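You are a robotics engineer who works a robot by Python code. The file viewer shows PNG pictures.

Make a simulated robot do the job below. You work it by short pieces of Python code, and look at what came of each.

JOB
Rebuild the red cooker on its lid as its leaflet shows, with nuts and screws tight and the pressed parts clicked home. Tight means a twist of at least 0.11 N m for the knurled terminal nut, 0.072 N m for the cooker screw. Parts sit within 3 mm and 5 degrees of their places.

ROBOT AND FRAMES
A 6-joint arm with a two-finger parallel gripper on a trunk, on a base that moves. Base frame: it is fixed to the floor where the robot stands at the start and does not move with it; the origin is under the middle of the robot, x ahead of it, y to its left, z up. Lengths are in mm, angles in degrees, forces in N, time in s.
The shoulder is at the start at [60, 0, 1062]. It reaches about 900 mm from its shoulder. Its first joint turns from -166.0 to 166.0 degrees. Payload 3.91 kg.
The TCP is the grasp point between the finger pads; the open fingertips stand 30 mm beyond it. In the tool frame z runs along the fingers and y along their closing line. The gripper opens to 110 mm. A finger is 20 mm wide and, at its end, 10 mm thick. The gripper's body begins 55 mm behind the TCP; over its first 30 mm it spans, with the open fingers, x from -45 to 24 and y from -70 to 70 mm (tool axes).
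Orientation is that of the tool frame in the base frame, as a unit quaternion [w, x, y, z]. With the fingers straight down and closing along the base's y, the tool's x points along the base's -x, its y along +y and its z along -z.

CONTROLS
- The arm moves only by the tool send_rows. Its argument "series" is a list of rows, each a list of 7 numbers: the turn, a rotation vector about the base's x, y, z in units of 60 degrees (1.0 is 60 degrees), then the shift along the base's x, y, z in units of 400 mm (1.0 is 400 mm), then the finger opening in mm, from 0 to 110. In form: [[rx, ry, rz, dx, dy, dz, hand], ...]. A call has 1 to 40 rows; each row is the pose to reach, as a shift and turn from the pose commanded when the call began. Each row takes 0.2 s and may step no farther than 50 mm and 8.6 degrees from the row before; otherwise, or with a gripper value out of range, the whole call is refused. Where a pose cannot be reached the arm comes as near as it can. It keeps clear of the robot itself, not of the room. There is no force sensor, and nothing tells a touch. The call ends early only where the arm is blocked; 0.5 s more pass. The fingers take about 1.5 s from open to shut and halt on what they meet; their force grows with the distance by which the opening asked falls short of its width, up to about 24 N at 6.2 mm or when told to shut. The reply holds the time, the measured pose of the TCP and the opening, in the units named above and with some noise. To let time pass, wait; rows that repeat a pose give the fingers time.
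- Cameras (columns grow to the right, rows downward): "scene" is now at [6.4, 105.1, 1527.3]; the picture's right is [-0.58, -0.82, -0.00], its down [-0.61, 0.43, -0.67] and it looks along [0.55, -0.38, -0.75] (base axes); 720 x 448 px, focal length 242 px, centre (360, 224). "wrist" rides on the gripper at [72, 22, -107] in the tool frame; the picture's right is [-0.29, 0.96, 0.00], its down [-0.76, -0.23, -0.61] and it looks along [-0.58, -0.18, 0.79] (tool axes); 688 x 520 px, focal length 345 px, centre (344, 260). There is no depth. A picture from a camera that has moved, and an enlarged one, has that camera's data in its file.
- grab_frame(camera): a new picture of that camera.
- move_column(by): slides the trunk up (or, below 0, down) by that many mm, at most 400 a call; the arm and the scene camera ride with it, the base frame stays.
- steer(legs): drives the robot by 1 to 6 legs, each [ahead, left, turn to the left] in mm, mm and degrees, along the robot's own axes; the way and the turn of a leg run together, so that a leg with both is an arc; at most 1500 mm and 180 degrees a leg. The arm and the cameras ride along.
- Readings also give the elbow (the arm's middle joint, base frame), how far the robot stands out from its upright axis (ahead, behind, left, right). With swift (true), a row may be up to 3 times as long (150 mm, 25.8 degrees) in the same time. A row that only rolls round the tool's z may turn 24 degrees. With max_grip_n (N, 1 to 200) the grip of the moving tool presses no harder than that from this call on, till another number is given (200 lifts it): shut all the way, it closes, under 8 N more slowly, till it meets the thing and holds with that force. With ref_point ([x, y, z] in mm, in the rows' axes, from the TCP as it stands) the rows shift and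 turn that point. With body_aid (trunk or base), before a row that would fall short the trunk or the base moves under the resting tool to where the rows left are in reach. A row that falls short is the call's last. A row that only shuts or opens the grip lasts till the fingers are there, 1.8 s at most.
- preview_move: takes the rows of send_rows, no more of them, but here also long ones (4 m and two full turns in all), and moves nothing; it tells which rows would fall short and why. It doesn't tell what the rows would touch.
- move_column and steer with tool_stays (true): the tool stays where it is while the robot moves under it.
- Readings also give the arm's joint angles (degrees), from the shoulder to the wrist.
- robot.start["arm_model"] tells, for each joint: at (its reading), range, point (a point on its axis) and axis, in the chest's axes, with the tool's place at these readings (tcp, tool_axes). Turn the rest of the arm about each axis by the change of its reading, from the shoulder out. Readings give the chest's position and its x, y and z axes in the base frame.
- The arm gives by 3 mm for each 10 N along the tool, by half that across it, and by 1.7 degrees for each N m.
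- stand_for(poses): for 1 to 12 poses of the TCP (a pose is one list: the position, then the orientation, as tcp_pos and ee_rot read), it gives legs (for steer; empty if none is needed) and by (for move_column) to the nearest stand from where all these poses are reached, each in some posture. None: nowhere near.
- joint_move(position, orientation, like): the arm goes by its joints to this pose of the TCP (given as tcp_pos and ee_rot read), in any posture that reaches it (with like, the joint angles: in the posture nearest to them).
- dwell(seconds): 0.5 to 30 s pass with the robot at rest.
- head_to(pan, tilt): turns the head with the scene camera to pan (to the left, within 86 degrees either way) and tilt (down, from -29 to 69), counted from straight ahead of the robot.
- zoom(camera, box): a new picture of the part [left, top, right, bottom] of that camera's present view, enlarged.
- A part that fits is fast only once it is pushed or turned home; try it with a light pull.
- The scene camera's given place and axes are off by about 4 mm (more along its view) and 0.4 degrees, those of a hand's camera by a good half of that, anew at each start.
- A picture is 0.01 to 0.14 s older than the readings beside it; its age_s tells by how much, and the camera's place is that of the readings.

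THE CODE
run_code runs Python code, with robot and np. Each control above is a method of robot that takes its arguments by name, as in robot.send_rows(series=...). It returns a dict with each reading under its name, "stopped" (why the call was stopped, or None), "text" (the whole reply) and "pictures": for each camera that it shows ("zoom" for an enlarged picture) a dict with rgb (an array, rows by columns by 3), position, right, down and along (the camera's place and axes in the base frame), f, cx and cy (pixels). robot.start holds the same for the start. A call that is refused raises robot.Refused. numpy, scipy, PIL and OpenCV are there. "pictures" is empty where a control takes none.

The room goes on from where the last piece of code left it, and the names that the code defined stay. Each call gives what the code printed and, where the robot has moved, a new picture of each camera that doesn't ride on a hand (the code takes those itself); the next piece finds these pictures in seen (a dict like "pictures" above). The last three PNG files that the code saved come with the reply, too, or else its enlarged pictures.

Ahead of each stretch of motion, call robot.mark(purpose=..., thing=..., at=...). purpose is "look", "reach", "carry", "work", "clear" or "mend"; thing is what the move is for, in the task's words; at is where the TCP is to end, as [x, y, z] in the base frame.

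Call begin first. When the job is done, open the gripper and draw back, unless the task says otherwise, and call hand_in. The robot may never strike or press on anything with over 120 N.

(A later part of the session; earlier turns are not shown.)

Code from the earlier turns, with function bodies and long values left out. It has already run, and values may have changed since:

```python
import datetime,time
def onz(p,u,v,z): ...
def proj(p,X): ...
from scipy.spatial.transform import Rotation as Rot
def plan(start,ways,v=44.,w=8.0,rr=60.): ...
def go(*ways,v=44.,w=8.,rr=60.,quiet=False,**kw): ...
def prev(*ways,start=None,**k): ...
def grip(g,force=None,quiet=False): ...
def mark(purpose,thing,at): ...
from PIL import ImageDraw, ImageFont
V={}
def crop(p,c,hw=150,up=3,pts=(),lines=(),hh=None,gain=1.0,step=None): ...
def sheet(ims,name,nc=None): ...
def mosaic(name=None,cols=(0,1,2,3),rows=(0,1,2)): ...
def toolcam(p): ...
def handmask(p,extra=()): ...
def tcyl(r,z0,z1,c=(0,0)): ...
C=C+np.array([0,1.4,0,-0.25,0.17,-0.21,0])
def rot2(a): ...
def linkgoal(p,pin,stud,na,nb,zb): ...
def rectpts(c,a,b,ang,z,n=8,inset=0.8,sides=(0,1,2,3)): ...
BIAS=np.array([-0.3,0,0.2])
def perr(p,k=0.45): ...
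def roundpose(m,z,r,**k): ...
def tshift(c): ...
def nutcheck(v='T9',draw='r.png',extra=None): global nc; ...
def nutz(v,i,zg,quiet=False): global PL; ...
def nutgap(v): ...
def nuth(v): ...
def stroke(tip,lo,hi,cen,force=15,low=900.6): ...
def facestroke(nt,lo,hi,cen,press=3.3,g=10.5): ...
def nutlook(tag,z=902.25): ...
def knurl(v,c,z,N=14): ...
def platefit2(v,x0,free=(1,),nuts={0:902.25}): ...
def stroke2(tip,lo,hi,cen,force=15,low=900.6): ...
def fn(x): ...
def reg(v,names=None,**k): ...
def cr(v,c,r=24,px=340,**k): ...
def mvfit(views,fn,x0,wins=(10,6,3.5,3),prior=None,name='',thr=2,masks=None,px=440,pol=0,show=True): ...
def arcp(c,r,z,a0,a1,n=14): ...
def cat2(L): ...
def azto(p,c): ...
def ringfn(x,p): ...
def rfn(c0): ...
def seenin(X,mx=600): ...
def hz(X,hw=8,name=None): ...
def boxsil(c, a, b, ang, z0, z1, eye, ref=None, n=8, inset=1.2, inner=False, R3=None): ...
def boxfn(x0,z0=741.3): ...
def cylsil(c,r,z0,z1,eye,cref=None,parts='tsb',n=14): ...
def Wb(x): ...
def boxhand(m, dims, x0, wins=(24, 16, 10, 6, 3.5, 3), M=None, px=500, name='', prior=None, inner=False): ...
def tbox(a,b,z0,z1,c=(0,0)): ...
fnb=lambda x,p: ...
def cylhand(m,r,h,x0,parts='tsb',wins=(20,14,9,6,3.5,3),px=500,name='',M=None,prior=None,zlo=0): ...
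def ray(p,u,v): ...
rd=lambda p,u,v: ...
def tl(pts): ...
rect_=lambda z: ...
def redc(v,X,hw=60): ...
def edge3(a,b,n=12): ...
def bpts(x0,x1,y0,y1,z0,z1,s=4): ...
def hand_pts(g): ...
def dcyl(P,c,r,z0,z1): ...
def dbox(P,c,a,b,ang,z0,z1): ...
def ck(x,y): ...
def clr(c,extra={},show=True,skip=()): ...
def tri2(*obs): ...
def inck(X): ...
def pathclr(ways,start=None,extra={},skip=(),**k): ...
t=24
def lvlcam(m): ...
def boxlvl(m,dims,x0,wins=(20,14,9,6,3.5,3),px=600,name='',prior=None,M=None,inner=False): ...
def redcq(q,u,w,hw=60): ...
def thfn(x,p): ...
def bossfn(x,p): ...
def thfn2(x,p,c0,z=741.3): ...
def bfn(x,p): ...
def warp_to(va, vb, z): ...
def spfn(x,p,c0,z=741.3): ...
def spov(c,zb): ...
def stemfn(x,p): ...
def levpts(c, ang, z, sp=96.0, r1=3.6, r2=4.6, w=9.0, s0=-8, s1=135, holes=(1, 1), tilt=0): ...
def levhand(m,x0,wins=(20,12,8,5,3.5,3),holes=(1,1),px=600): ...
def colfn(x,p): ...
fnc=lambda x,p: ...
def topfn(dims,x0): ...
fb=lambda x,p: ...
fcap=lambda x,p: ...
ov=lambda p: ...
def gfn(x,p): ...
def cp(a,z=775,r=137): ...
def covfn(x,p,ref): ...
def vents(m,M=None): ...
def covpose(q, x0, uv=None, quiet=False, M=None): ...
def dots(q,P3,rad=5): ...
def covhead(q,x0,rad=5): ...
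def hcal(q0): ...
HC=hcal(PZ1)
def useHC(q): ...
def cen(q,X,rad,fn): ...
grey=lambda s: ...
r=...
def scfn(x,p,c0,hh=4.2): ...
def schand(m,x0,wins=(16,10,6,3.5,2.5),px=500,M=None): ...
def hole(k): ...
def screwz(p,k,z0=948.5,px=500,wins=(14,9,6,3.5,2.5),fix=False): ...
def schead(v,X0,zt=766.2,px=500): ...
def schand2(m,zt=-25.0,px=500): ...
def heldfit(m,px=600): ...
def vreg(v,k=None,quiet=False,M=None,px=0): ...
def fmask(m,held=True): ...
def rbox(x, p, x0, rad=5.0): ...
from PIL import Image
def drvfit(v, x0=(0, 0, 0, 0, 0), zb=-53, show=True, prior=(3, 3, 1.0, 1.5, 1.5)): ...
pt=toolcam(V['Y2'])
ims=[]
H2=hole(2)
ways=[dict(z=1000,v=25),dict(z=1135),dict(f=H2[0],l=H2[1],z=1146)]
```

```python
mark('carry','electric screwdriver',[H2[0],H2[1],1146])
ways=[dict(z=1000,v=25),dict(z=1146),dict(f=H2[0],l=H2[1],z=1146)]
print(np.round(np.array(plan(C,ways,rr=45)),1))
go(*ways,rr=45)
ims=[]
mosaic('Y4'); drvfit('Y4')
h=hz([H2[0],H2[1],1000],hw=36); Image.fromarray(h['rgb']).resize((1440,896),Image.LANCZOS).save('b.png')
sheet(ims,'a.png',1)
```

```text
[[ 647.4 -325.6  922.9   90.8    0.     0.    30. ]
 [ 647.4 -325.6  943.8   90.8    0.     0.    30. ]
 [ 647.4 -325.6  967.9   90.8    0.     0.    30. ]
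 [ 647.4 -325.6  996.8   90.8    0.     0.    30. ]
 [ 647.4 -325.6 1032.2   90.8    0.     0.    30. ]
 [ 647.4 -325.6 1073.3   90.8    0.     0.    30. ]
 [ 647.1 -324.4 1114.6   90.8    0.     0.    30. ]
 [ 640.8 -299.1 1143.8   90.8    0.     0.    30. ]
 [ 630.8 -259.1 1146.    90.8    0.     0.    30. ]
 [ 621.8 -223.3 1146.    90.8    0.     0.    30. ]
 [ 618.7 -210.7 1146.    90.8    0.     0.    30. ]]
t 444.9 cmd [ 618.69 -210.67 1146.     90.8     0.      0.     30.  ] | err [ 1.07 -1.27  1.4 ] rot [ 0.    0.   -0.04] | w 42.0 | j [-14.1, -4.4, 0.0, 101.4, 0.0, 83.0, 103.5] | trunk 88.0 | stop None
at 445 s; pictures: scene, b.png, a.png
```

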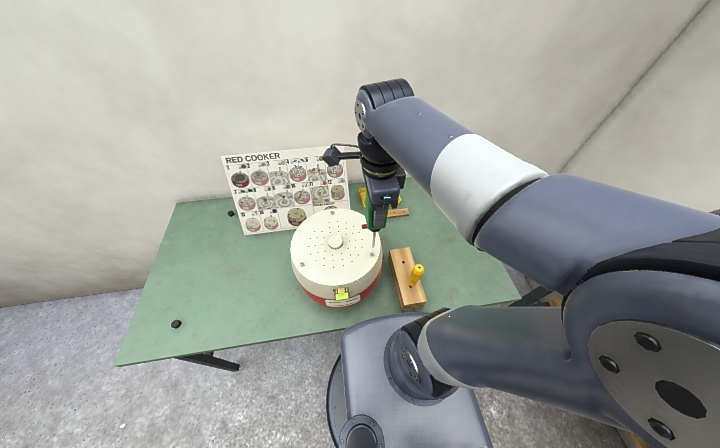

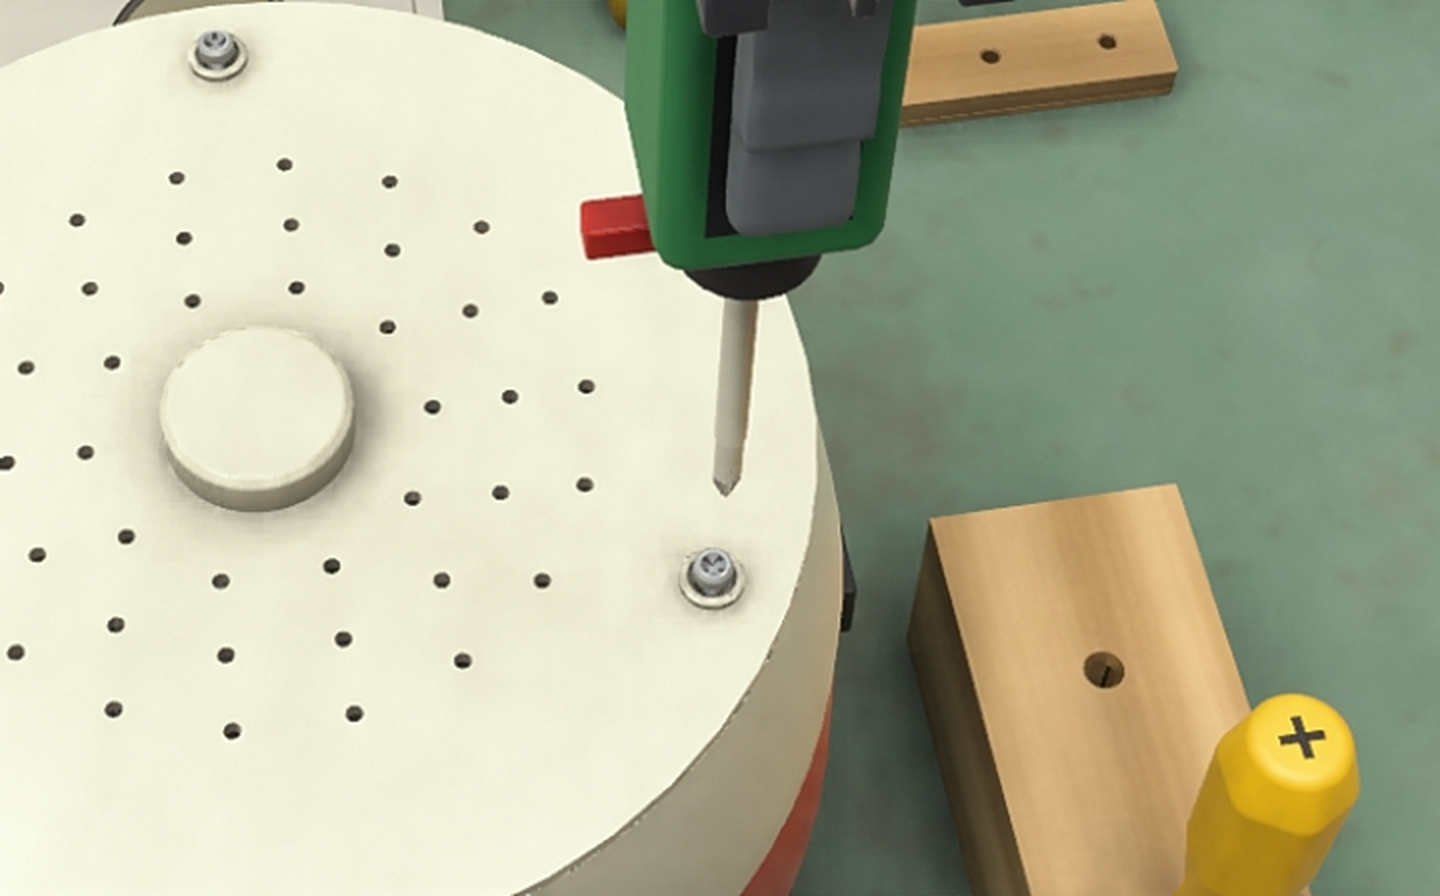

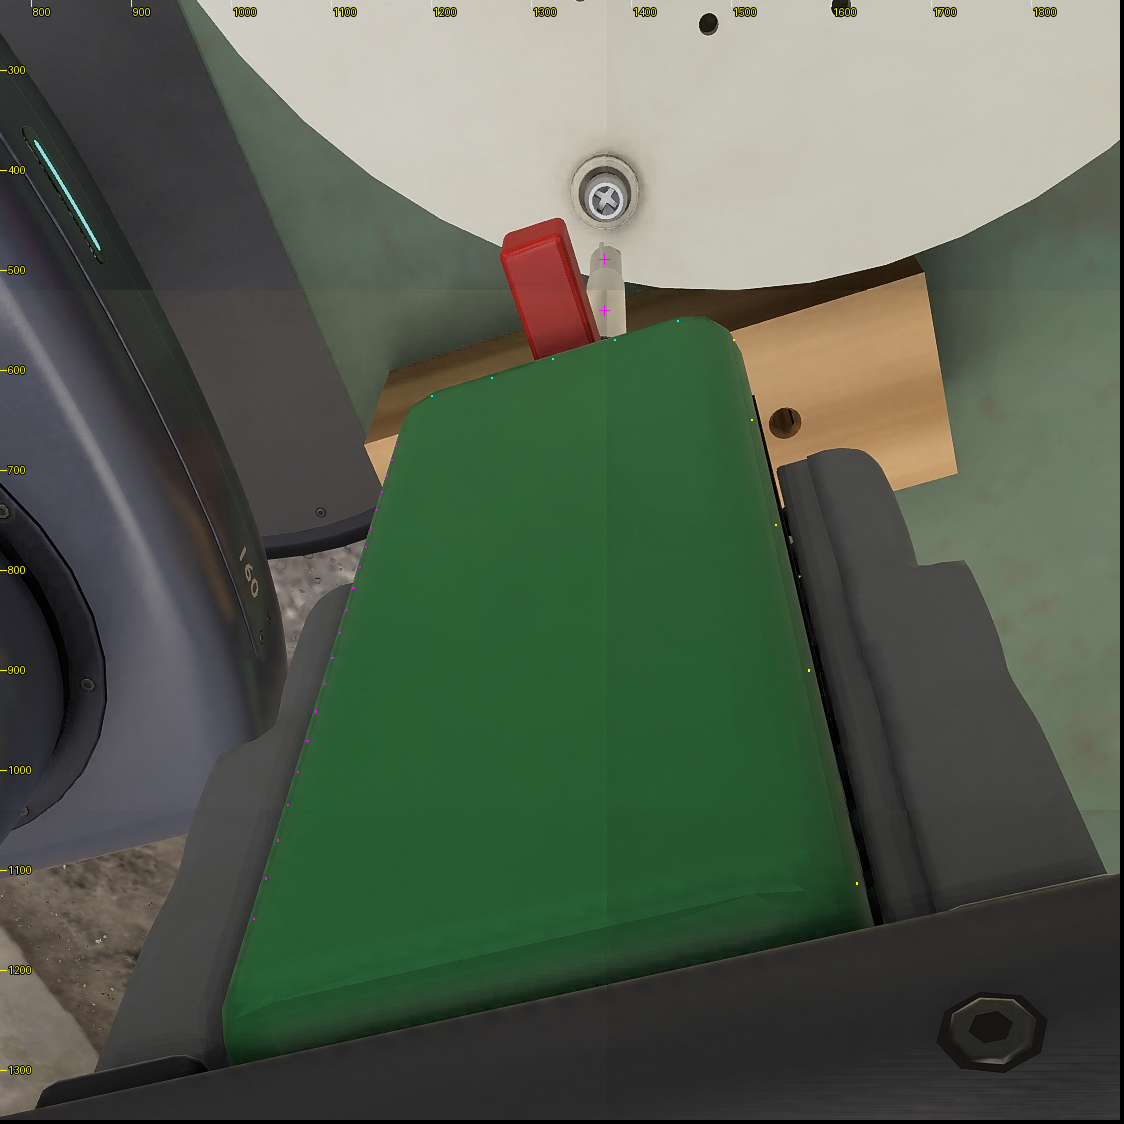

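```python
ims=[]
DM=[tbox(21,21,-53,52), tbox(20,6,-84,-66,c=(20,0)), tcyl(4,-172,-100)]
m=V['Y4']; M=handmask(m,DM)
pY4=vreg('Y4',k=2,M=M)
hY4=hz([H2[0],H2[1],962],hw=9)
ims.append(crop(hY4,np.array([360,224.]),hw=215,up=2.2,step=50))
ims.append(crop(pY4,np.array([1374,450.]),hw=80,up=6,step=20))
sheet(ims,'a.png',2)
print(hY4['f'],hY4['position'],HC['position'])
```

```text
Y4 tcp [ 618.28 -212.28 1146.45] true-cmd [-0.41 -1.62  0.45] rot [0.12 0.04 0.15] vents 12 collar 24 0.21 rim 87 0.52
3863.2 [ 304.73 -135.03 1530.88] [ 303.03 -134.66 1529.85]
at 445 s; pictures: a.png
```

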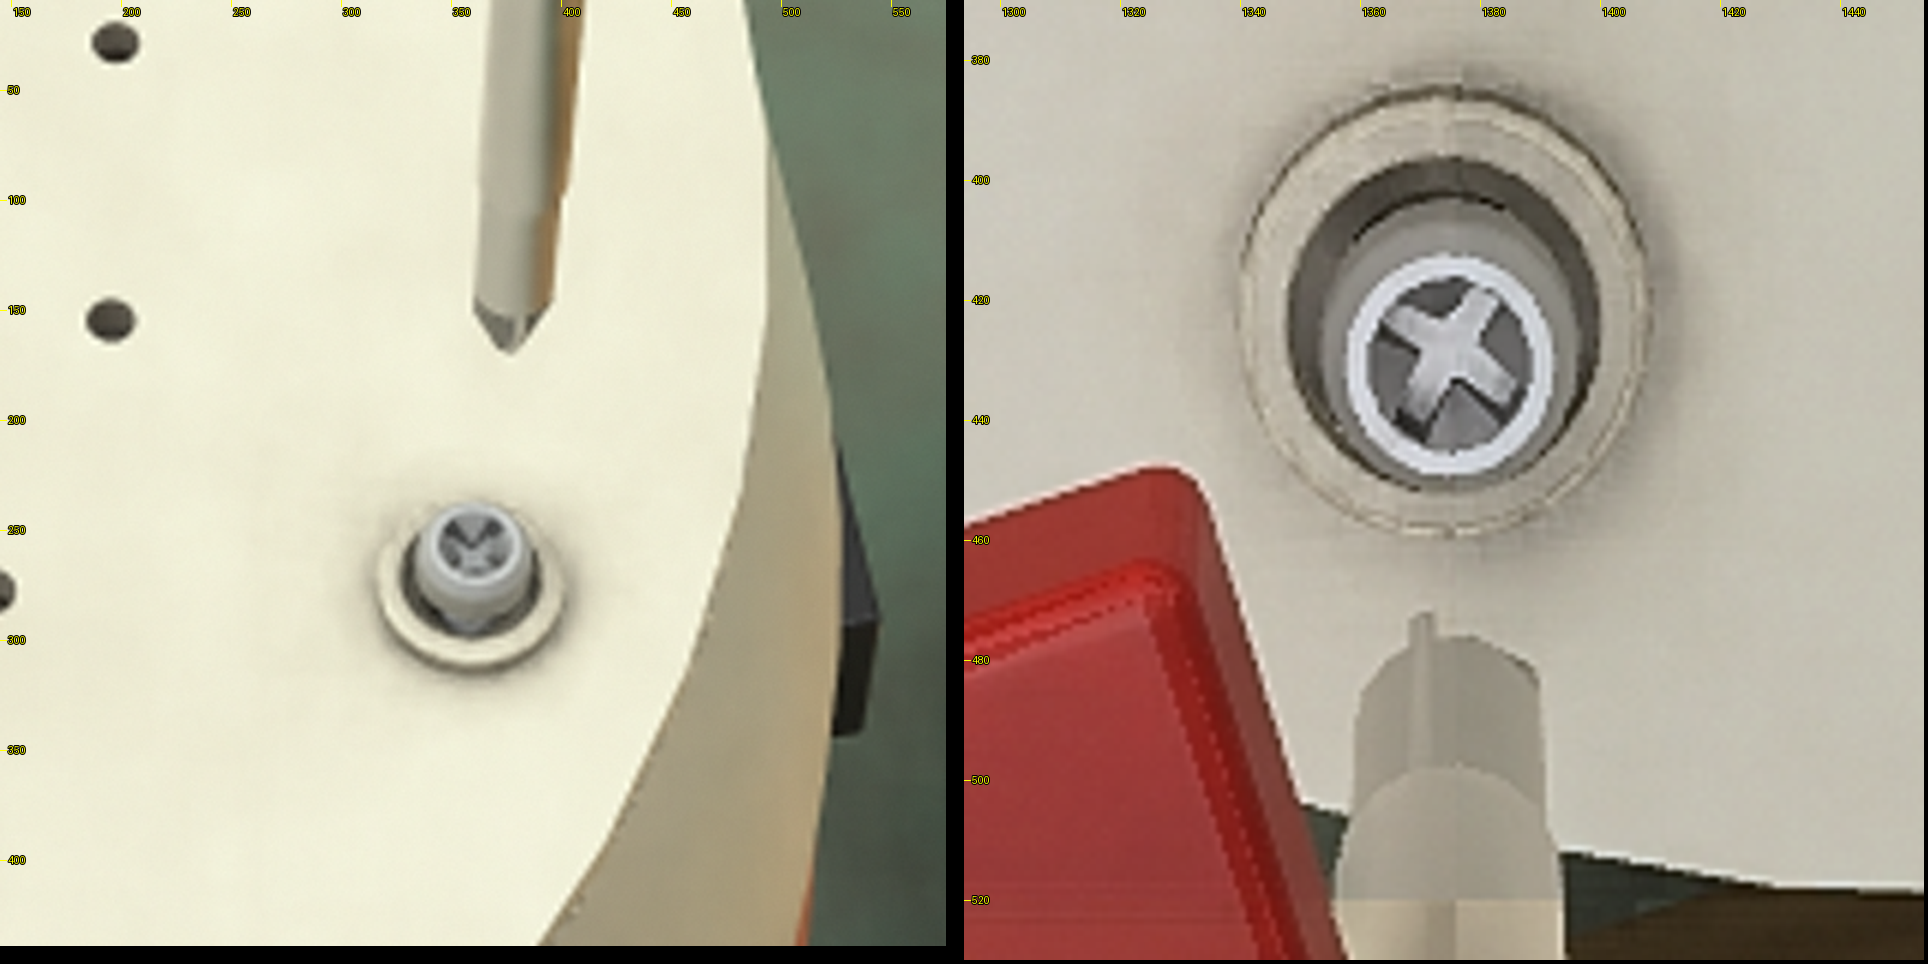

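```python
def shiftto(q,X,uv):
    q=dict(q); d=np.array(uv,float)-proj(q,np.array(X,float)); q['cx']=q['cx']+d[0]; q['cy']=q['cy']+d[1]; return q,d
def recess(p,k,z0=948.6,win=(4,2.5,2),show=True):
    H=hole(k)
    x=mvfit([p],lambda x,p_: cat2([arcp(x[:2],2.9,z0,0,359,40)]),[H[0],H[1]+0.2],wins=win,masks=[np.zeros(p['rgb'].shape[:2],np.uint8)],name='recess',show=show,px=400)
    return x
ims=[]
S2=onz(pY4,1374.7,430.7,948.6); print('screw',S2)
hq,d=shiftto(hY4,S2,(358.7,256.3)); print(d)
def plane(p,a,b):
    n=np.cross(ray(p,*a),ray(p,*b)); n/=np.linalg.norm(n); return n,n@p['position']
print(ray(pY4,1374.6,495))
# tip: on the head ray through the tip, and in the wrist plane of the axis
n,dd=plane(pY4,(1374.7,495),(1374.9,560))
r=ray(hq,376.5,169.5); t=(dd-n@hq['position'])/(n@r); TIP=hq['position']+t*r; print('tip',TIP,'vs screw',TIP-S2)
offT=pY4['R'].T@(TIP-pY4['tcp']); print('tip in tool',offT)
ax=np.array([TIP+pY4['R']@np.array([0,0,-s]) for s in np.linspace(0,60,31)])
ln=[(ax,0),(arcp(ax[2][:2],3.2,TIP[2]+5,0,359,40)[0],1),(arcp(S2[:2],2.9,948.6,0,359,40)[0],2),(arcp(hole(2)[:2],5.57,943.7,0,359,40)[0],2)]
ims.append(crop(hq,np.array([360,224.]),hw=215,up=2.2,step=50,lines=ln))
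ims.append(crop(pY4,np.array([1374,450.]),hw=80,up=6,step=20,lines=ln))
sheet(ims,'a.png',2)
```

```text
screw [ 618.83 -210.75  948.6 ]
[ 1.6  -5.89]
(array([ 638.95, -140.26, 1255.29]), array([-0.07, -0.26, -0.96]))
Traceback (most recent call last):
  File "code249", line 15, in <module>
    r=ray(hq,376.5,169.5); t=(dd-n@hq['position'])/(n@r); TIP=hq['position']+t*r; print('tip',TIP,'vs screw',TIP-S2)
                                                    ~^~
ValueError: matmul: Input operand 1 has a mismatch in its core dimension 0, with gufunc signature (n?,k),(k,m?)->(n?,m?) (size 2 is different from 3)
at 445 s; pictures: none, as the robot has not moved
```

```python
def plane(p,a,b):
    n=np.cross(ray(p,*a)[1],ray(p,*b)[1]); n/=np.linalg.norm(n); return n,n@p['position']
n,dd=plane(pY4,(1374.7,495),(1374.9,560))
r=ray(hq,376.5,169.5)[1]; t=(dd-n@hq['position'])/(n@r); TIP=hq['position']+t*r; print('tip',TIP,'vs screw',TIP-S2)
offT=pY4['R'].T@(TIP-pY4['tcp']); print('tip in tool',offT)
ax=np.array([TIP+pY4['R']@np.array([0,0,-s]) for s in np.linspace(0,60,31)])
ln=[(ax,0),(arcp(ax[2][:2],3.2,TIP[2]+5,0,359,40)[0],1),(arcp(S2[:2],2.9,948.6,0,359,40)[0],2),(arcp(hole(2)[:2],5.57,943.7,0,359,40)[0],2)]
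ims=[]
ims.append(crop(hq,np.array([360,224.]),hw=215,up=2.2,step=50,lines=ln))
ims.append(crop(pY4,np.array([1374,450.]),hw=80,up=6,step=20,lines=ln))
sheet(ims,'a.png',2)
```

```text
tip [ 618.31 -212.44  978.42] vs screw [-0.52 -1.7  29.82]
tip in tool [ -0.51   0.12 168.03]
at 445 s; pictures: a.png
```

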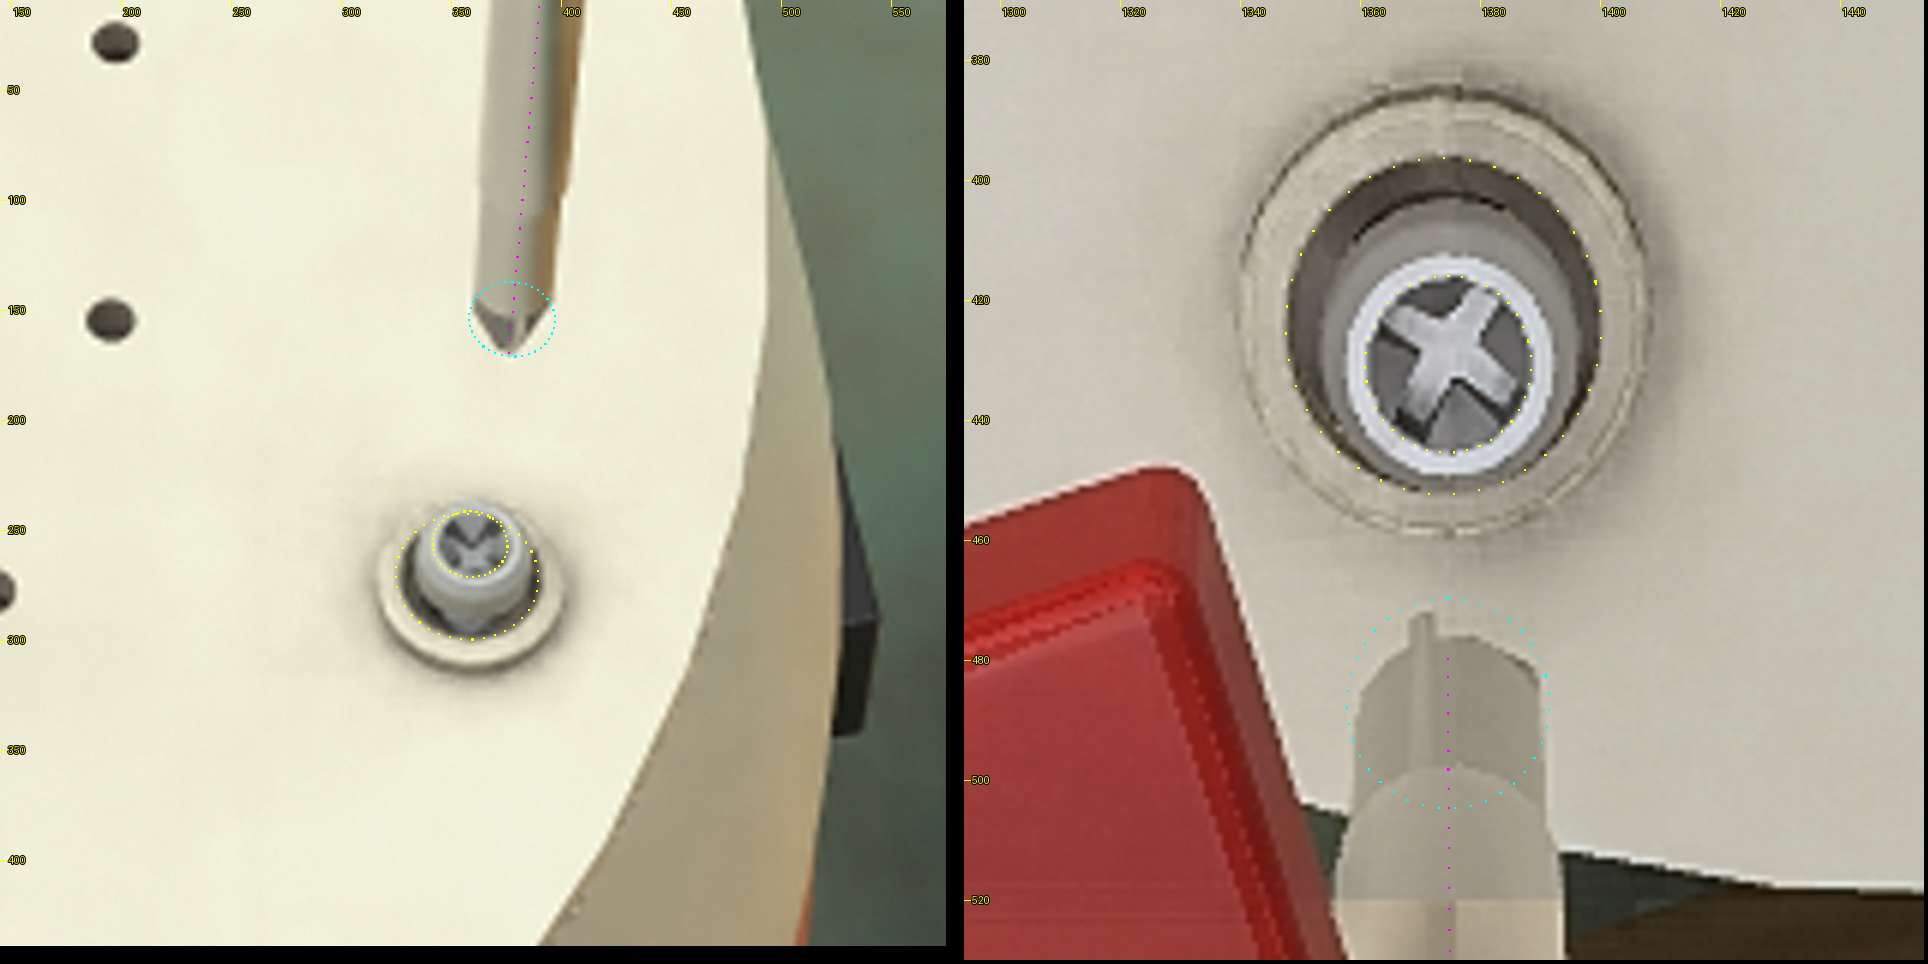

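```python
offT=np.array([-0.4,0.12,168.0])
print(BIAS,perr(pY4))
tgt=S2+[0,0,4.0]-pY4['R']@offT-perr(pY4); print(tgt)
mark('work','cooker screw',[tgt[0],tgt[1],1108])
go(dict(f=tgt[0],l=tgt[1],z=tgt[2],v=14))
def bitlook(v,k,hw=9,reg_=True):
    global ims
    mosaic(v); m=V[v]; M=handmask(m,DM+[tbox(36,36,-86,-64)]); p=vreg(v,k=k,M=M); H=hole(k)
    h=hz([H[0],H[1],952],hw=hw); V[v]['head']=h
    T=p['tcp']+p['R']@offT; print('tip',np.round(T,2),'vs hole',np.round(T-H,2))
    ax=np.array([T+p['R']@np.array([0,0,-s]) for s in np.linspace(0,30,16)])
    ln=[(arcp(H[:2],5.57,943.7,0,359,24)[0],2)]
    ims=[crop(h,np.array([H[0],H[1],952]),hw=110,up=4,step=20),crop(p,np.array([H[0],H[1],948]),hw=110,up=4,step=20,lines=ln+[(ax,0)])]
    sheet(ims,'a.png',2); return p,h
pY5,hY5=bitlook('Y5',2)
```

```text
[-0.3  0.   0.2] [-0.35 -0.73  0.31]
[ 619.16 -209.96 1120.29]
t 446.0 cmd [ 619.16 -209.96 1120.29   90.8     0.      0.     30.  ] | err [ 1.22 -0.31 -0.39] rot [ 0.06  0.1  -0.04] | w 42.0 | j [-14.4, -3.0, 0.0, 105.0, 0.0, 78.0, 103.8] | trunk 88.0 | stop None
Y5 tcp [ 619.06 -210.52 1119.28] true-cmd [-0.09 -0.56 -1.01] rot [0.13 0.02 0.17] vents 12 collar 0 0.00 rim 66 0.48
tip [ 619.14 -210.53  951.28] vs hole [ 0.45  0.14 10.58]
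at 446 s; pictures: scene, a.png
```

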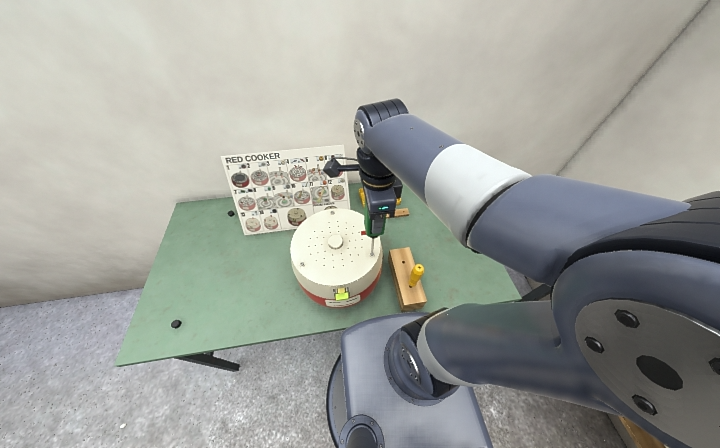

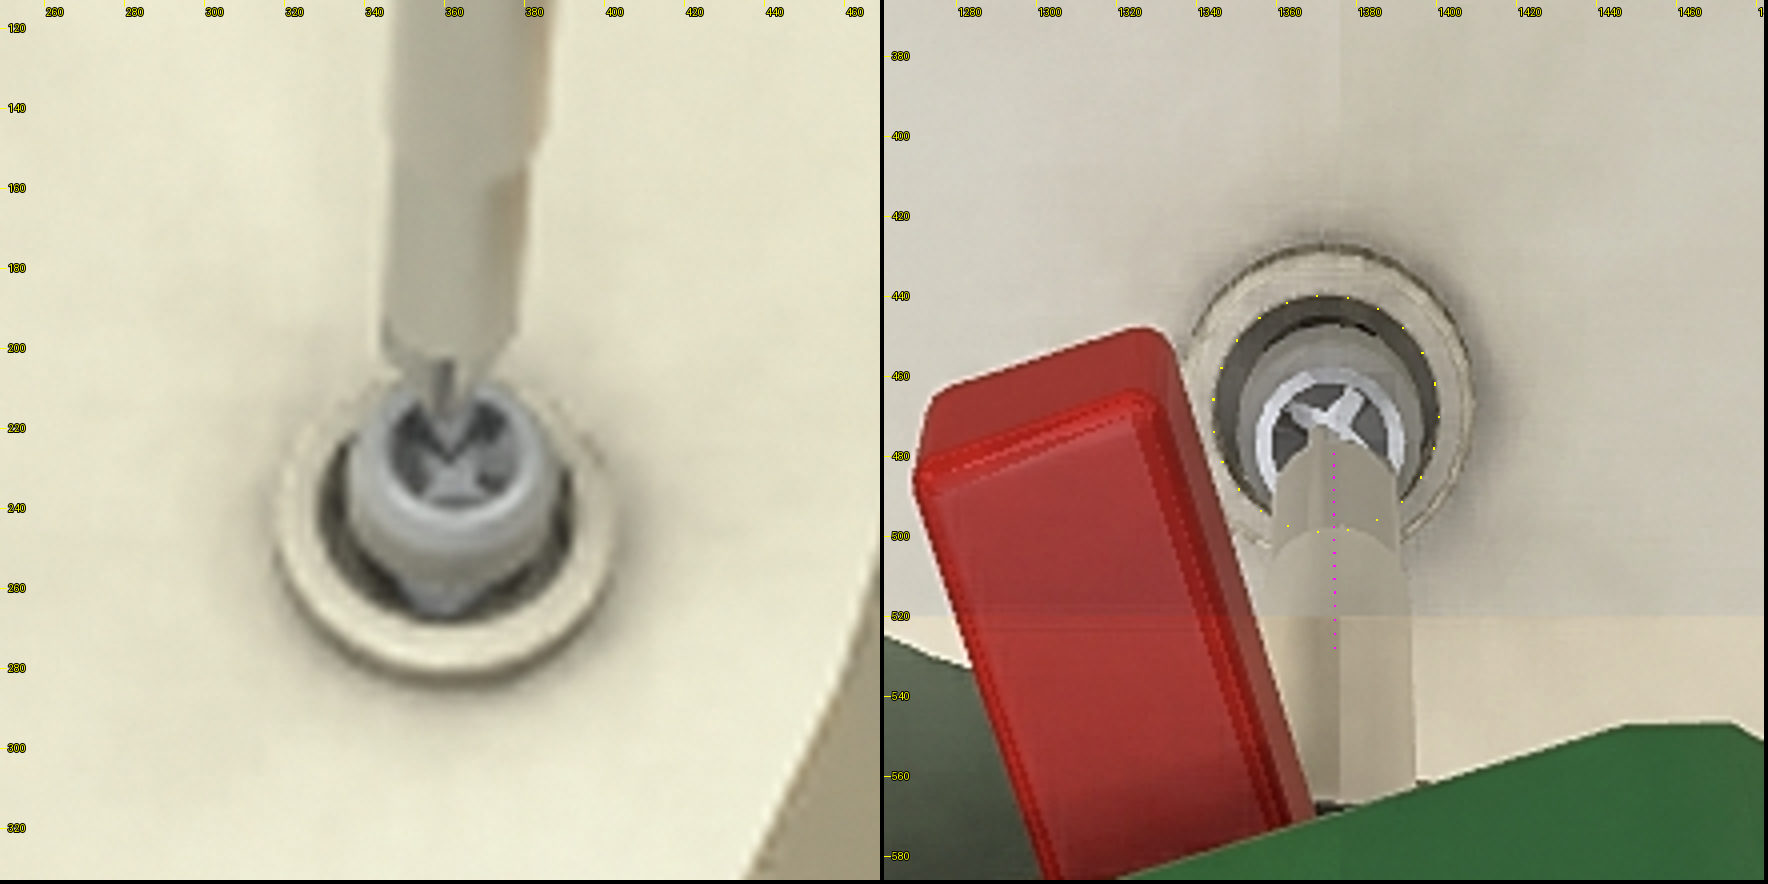

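```python
def flagshots(k,n=3,dt=0.0):
    out=[]; H=hole(k)
    for i in range(n):
        r=robot.zoom(camera='wrist',box=[274,75,414,181]); z=r['pictures']['zoom']; im=Image.fromarray(z['rgb']).resize((516,390),Image.LANCZOS)
        ImageDraw.Draw(im).text((5,5),'t %.2f'%r['time'] if 'time' in r else '',fill=(255,0,255)); out.append(im)
        if dt: time.sleep(dt)
    return out
go(dict(f=618.95,l=-210.55,z=1112.5,v=4))
fs=flagshots(2,6,0.15); sheet(fs,'b.png',3)
pY6,hY6=bitlook('Y6',2)
```

```text
t 447.0 cmd [ 618.95 -210.55 1112.5    90.8     0.      0.     30.  ] | err [1.03 0.19 1.4 ] rot [0.   0.   0.05] | w 42.0 | j [-14.1, -2.7, 0.0, 105.8, 0.1, 77.0, 103.5] | trunk 88.0 | stop None
Y6 tcp [ 618.81 -211.43 1113.49] true-cmd [-0.14 -0.88  0.99] rot [0.26 0.07 0.14] vents 12 collar 0 0.00 rim 66 0.48
tip [ 618.72 -211.07  945.49] vs hole [ 0.03 -0.4   4.79]
at 447 s; pictures: scene, b.png, a.png
```

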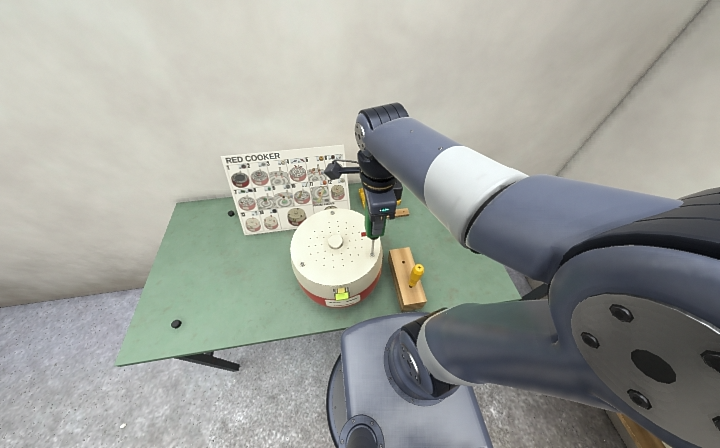

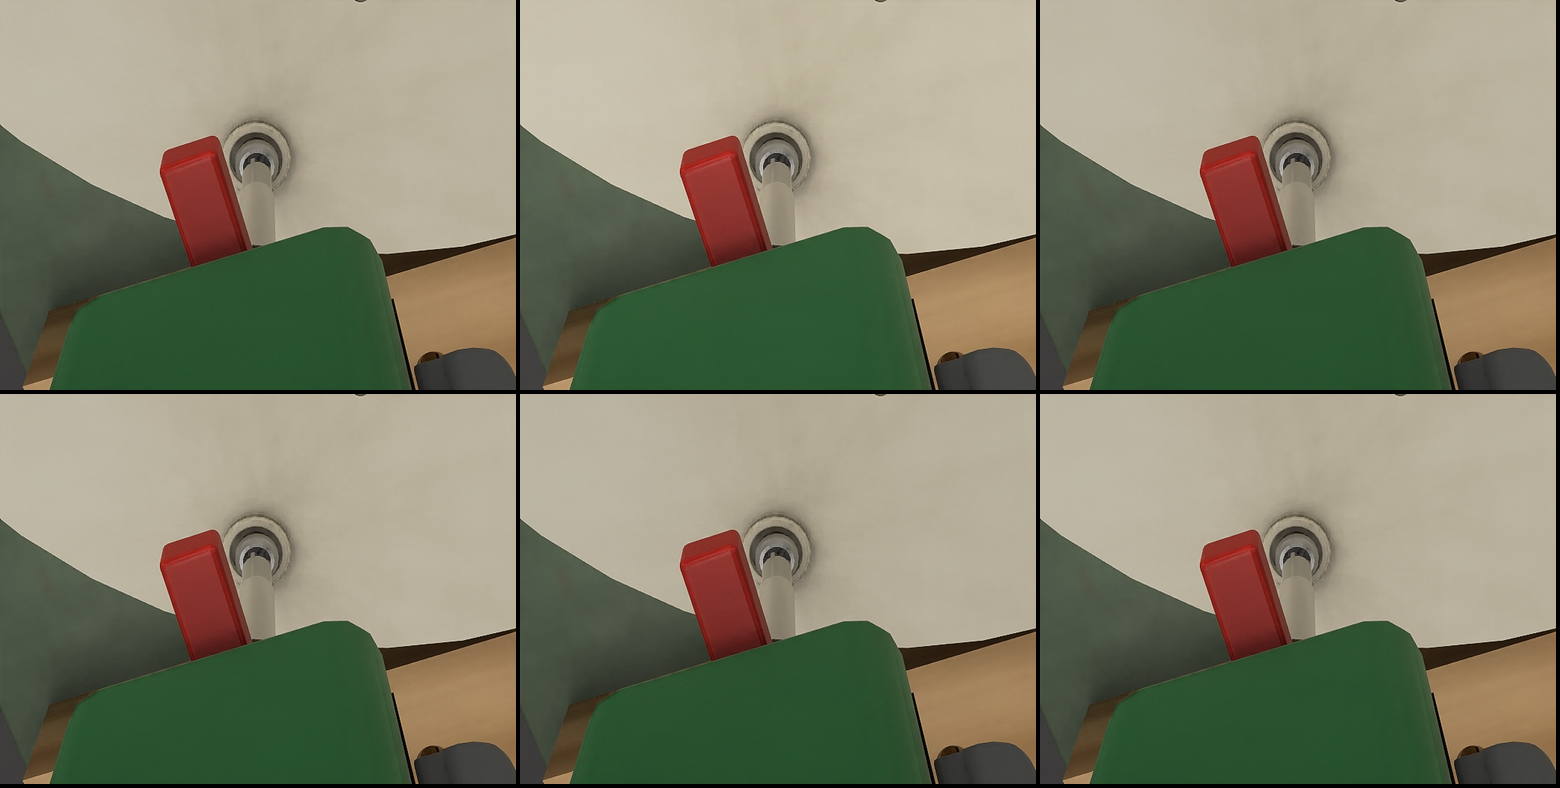

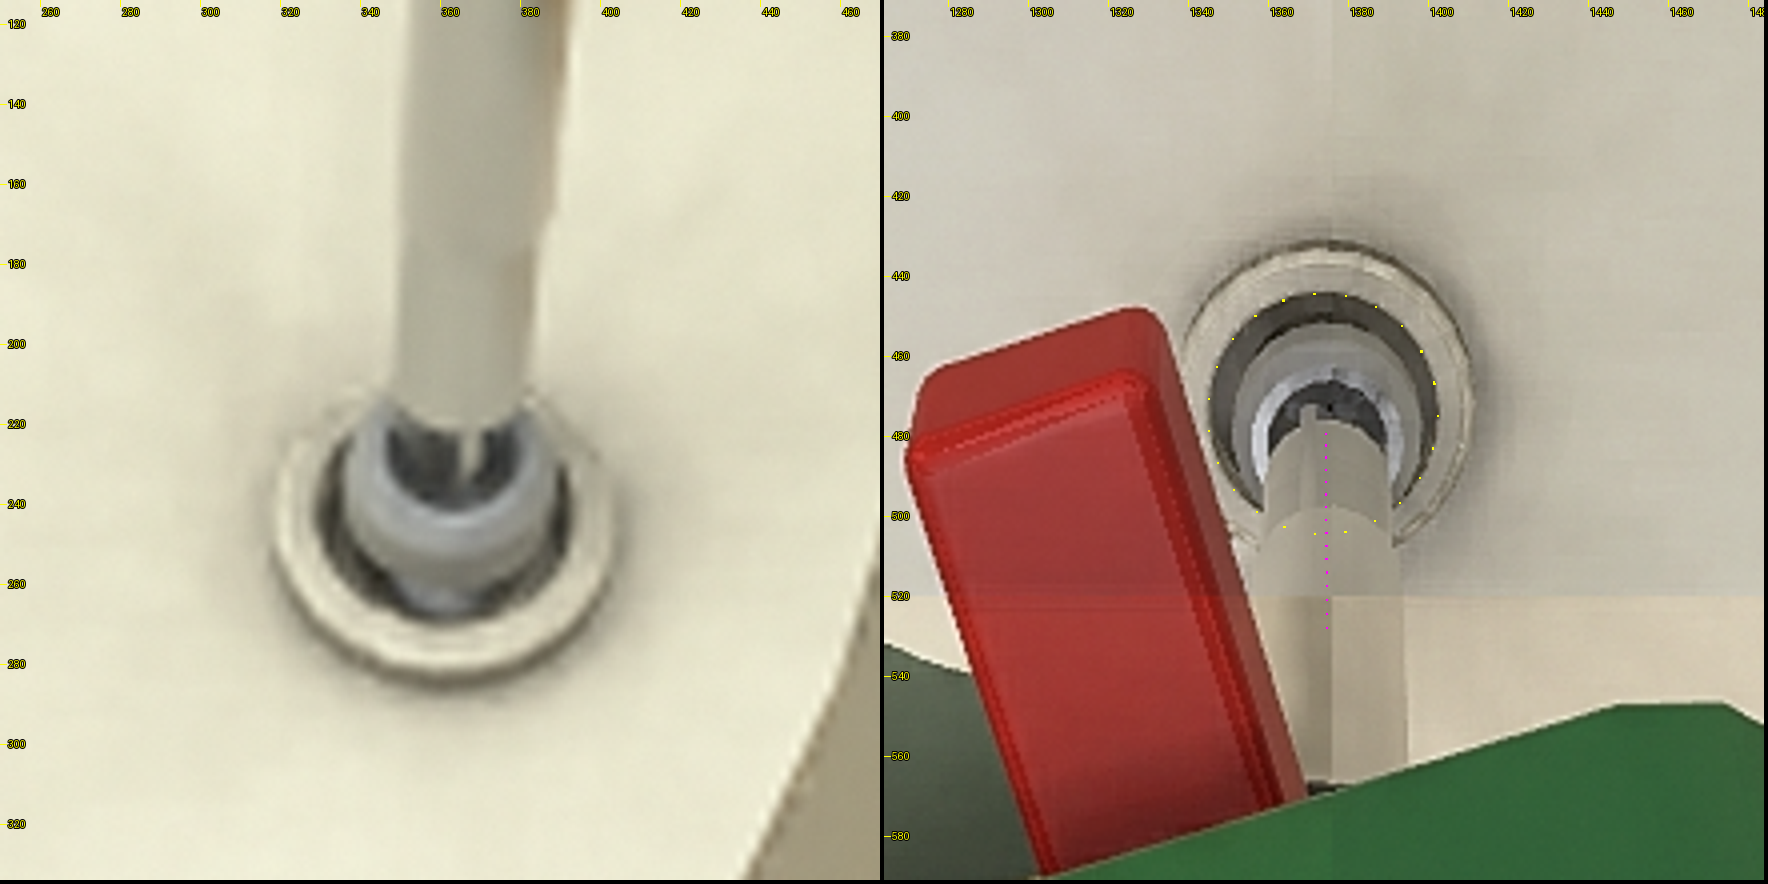

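```python
go(dict(f=618.95,l=-210.2,z=1109.5,v=2))
fs=flagshots(2,6,0.15); sheet(fs,'b.png',3)
pY7,hY7=bitlook('Y7',2)
```

```text
t 448.1 cmd [ 618.95 -210.2  1109.5    90.8     0.      0.     30.  ] | err [ 2.19 -0.25  4.3 ] rot [0.02 0.26 0.21] | w 42.0 | j [-14.0, -2.4, 0.0, 105.7, 0.1, 77.0, 103.4] | trunk 88.0 | stop None
Y7 tcp [ 619.22 -211.42 1110.77] true-cmd [ 0.27 -1.22  1.27] rot [0.26 0.21 0.16] vents 12 collar 0 0.00 rim 66 0.47
tip [ 618.73 -211.06  942.77] vs hole [ 0.03 -0.4   2.07]
at 453 s; pictures: scene, b.png, a.png
```

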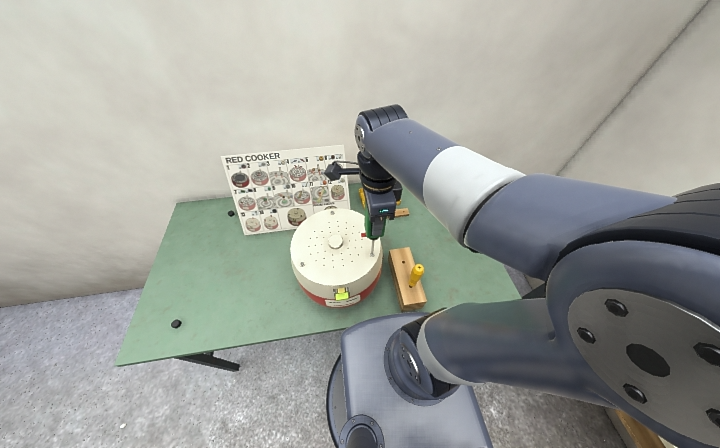

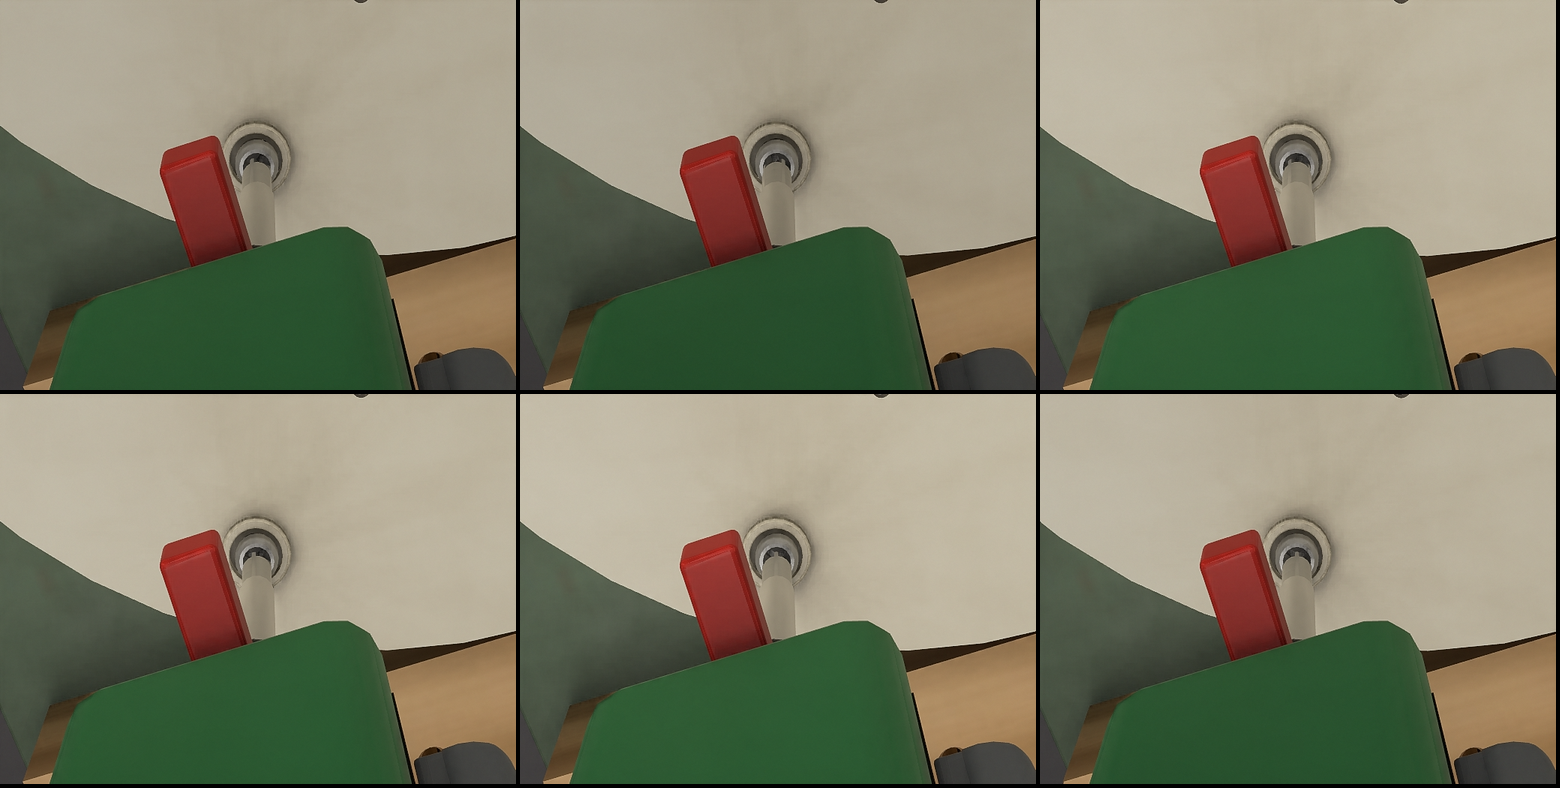

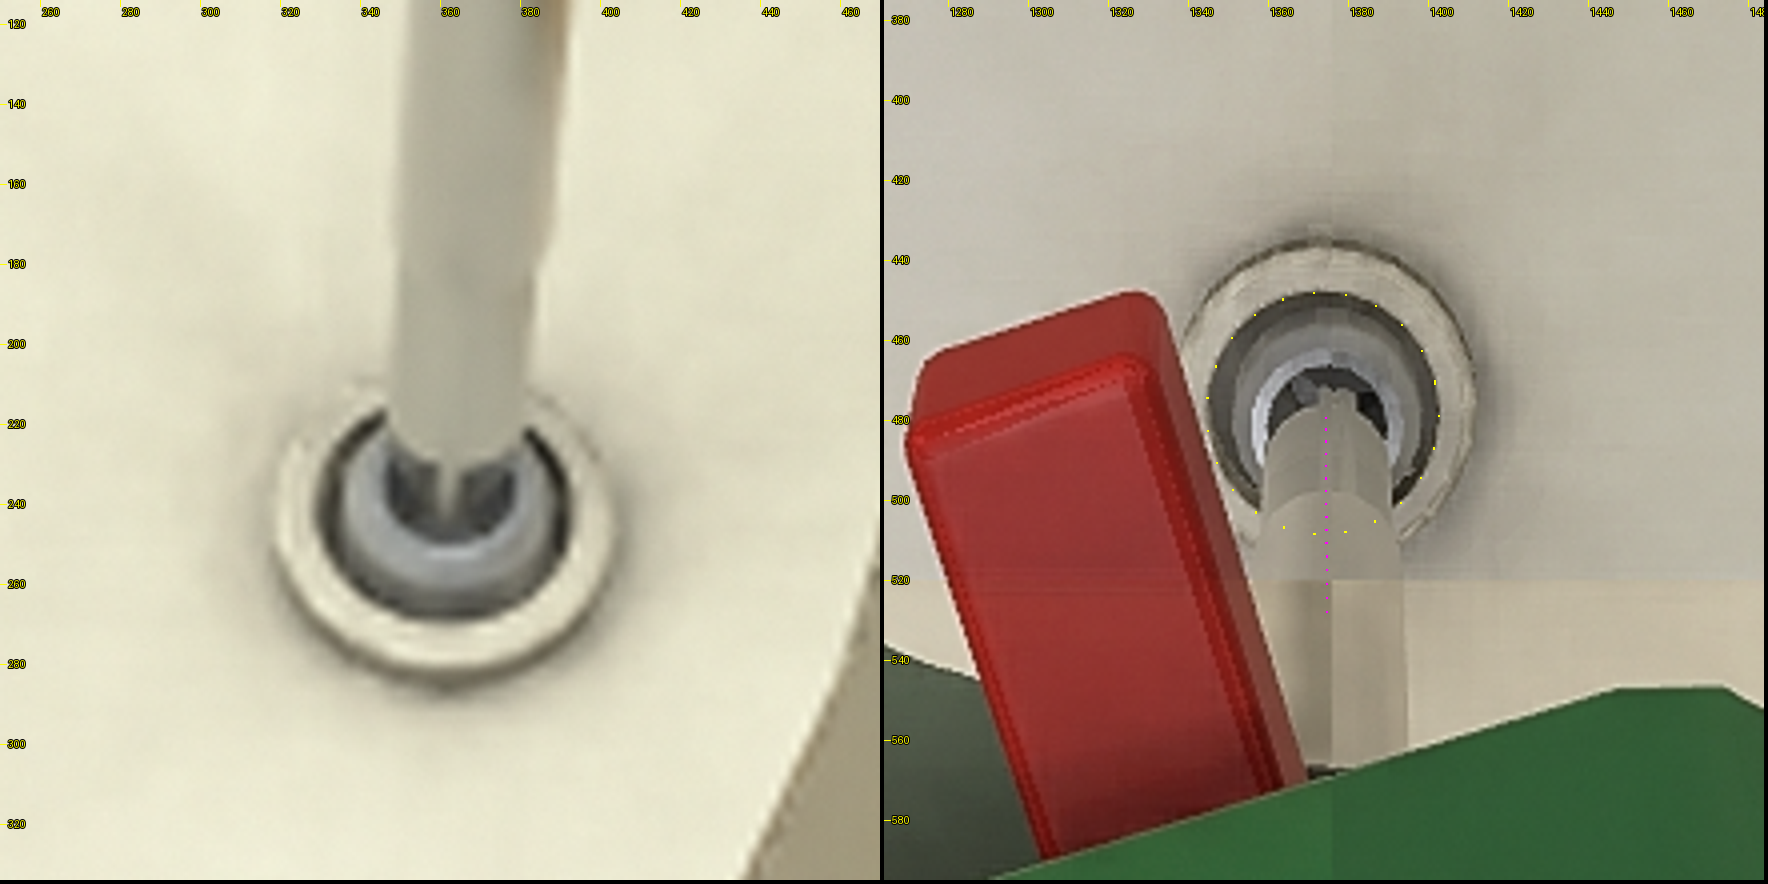

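```python
def bitshots(n=8,dt=0.2,box=(330,104,358,132)):
    out=[]; t0=time.time()
    for i in range(n):
        r=robot.zoom(camera='wrist',box=[310,95,378,146]); z=r['pictures']['zoom']; a=z['rgb']; H_,W_=a.shape[:2]
        im=Image.fromarray(a[H_//2-150:H_//2+150,W_//2-150:W_//2+150])
        ImageDraw.Draw(im).text((5,5),'t %s'%r.get('time'),fill=(255,0,255)); out.append(im)
        if dt: time.sleep(dt)
    return out
go(dict(f=618.7,l=-209.9,z=1104.7,v=2))
fs=bitshots(10,0.25); sheet(fs,'b.png',5)
pY8,hY8=bitlook('Y8',2)
```

```text
t 456.2 cmd [ 618.7 -209.9 1104.7   90.8    0.     0.    30. ] | err [-0.02 -0.34  5.  ] rot [-0.1   0.06  0.11] | w 42.0 | j [-14.3, -2.3, 0.0, 106.4, -0.1, 76.0, 103.7] | trunk 88.0 | stop None
Y8 tcp [ 618.15 -209.47 1105.9 ] true-cmd [-0.55  0.43  1.2 ] rot [ 0.02 -0.29  0.65] vents 12 collar 0 0.00 rim 66 0.46
tip [ 619.14 -209.8   937.9 ] vs hole [ 0.45  0.87 -2.8 ]
at 463 s; pictures: scene, b.png, a.png
```

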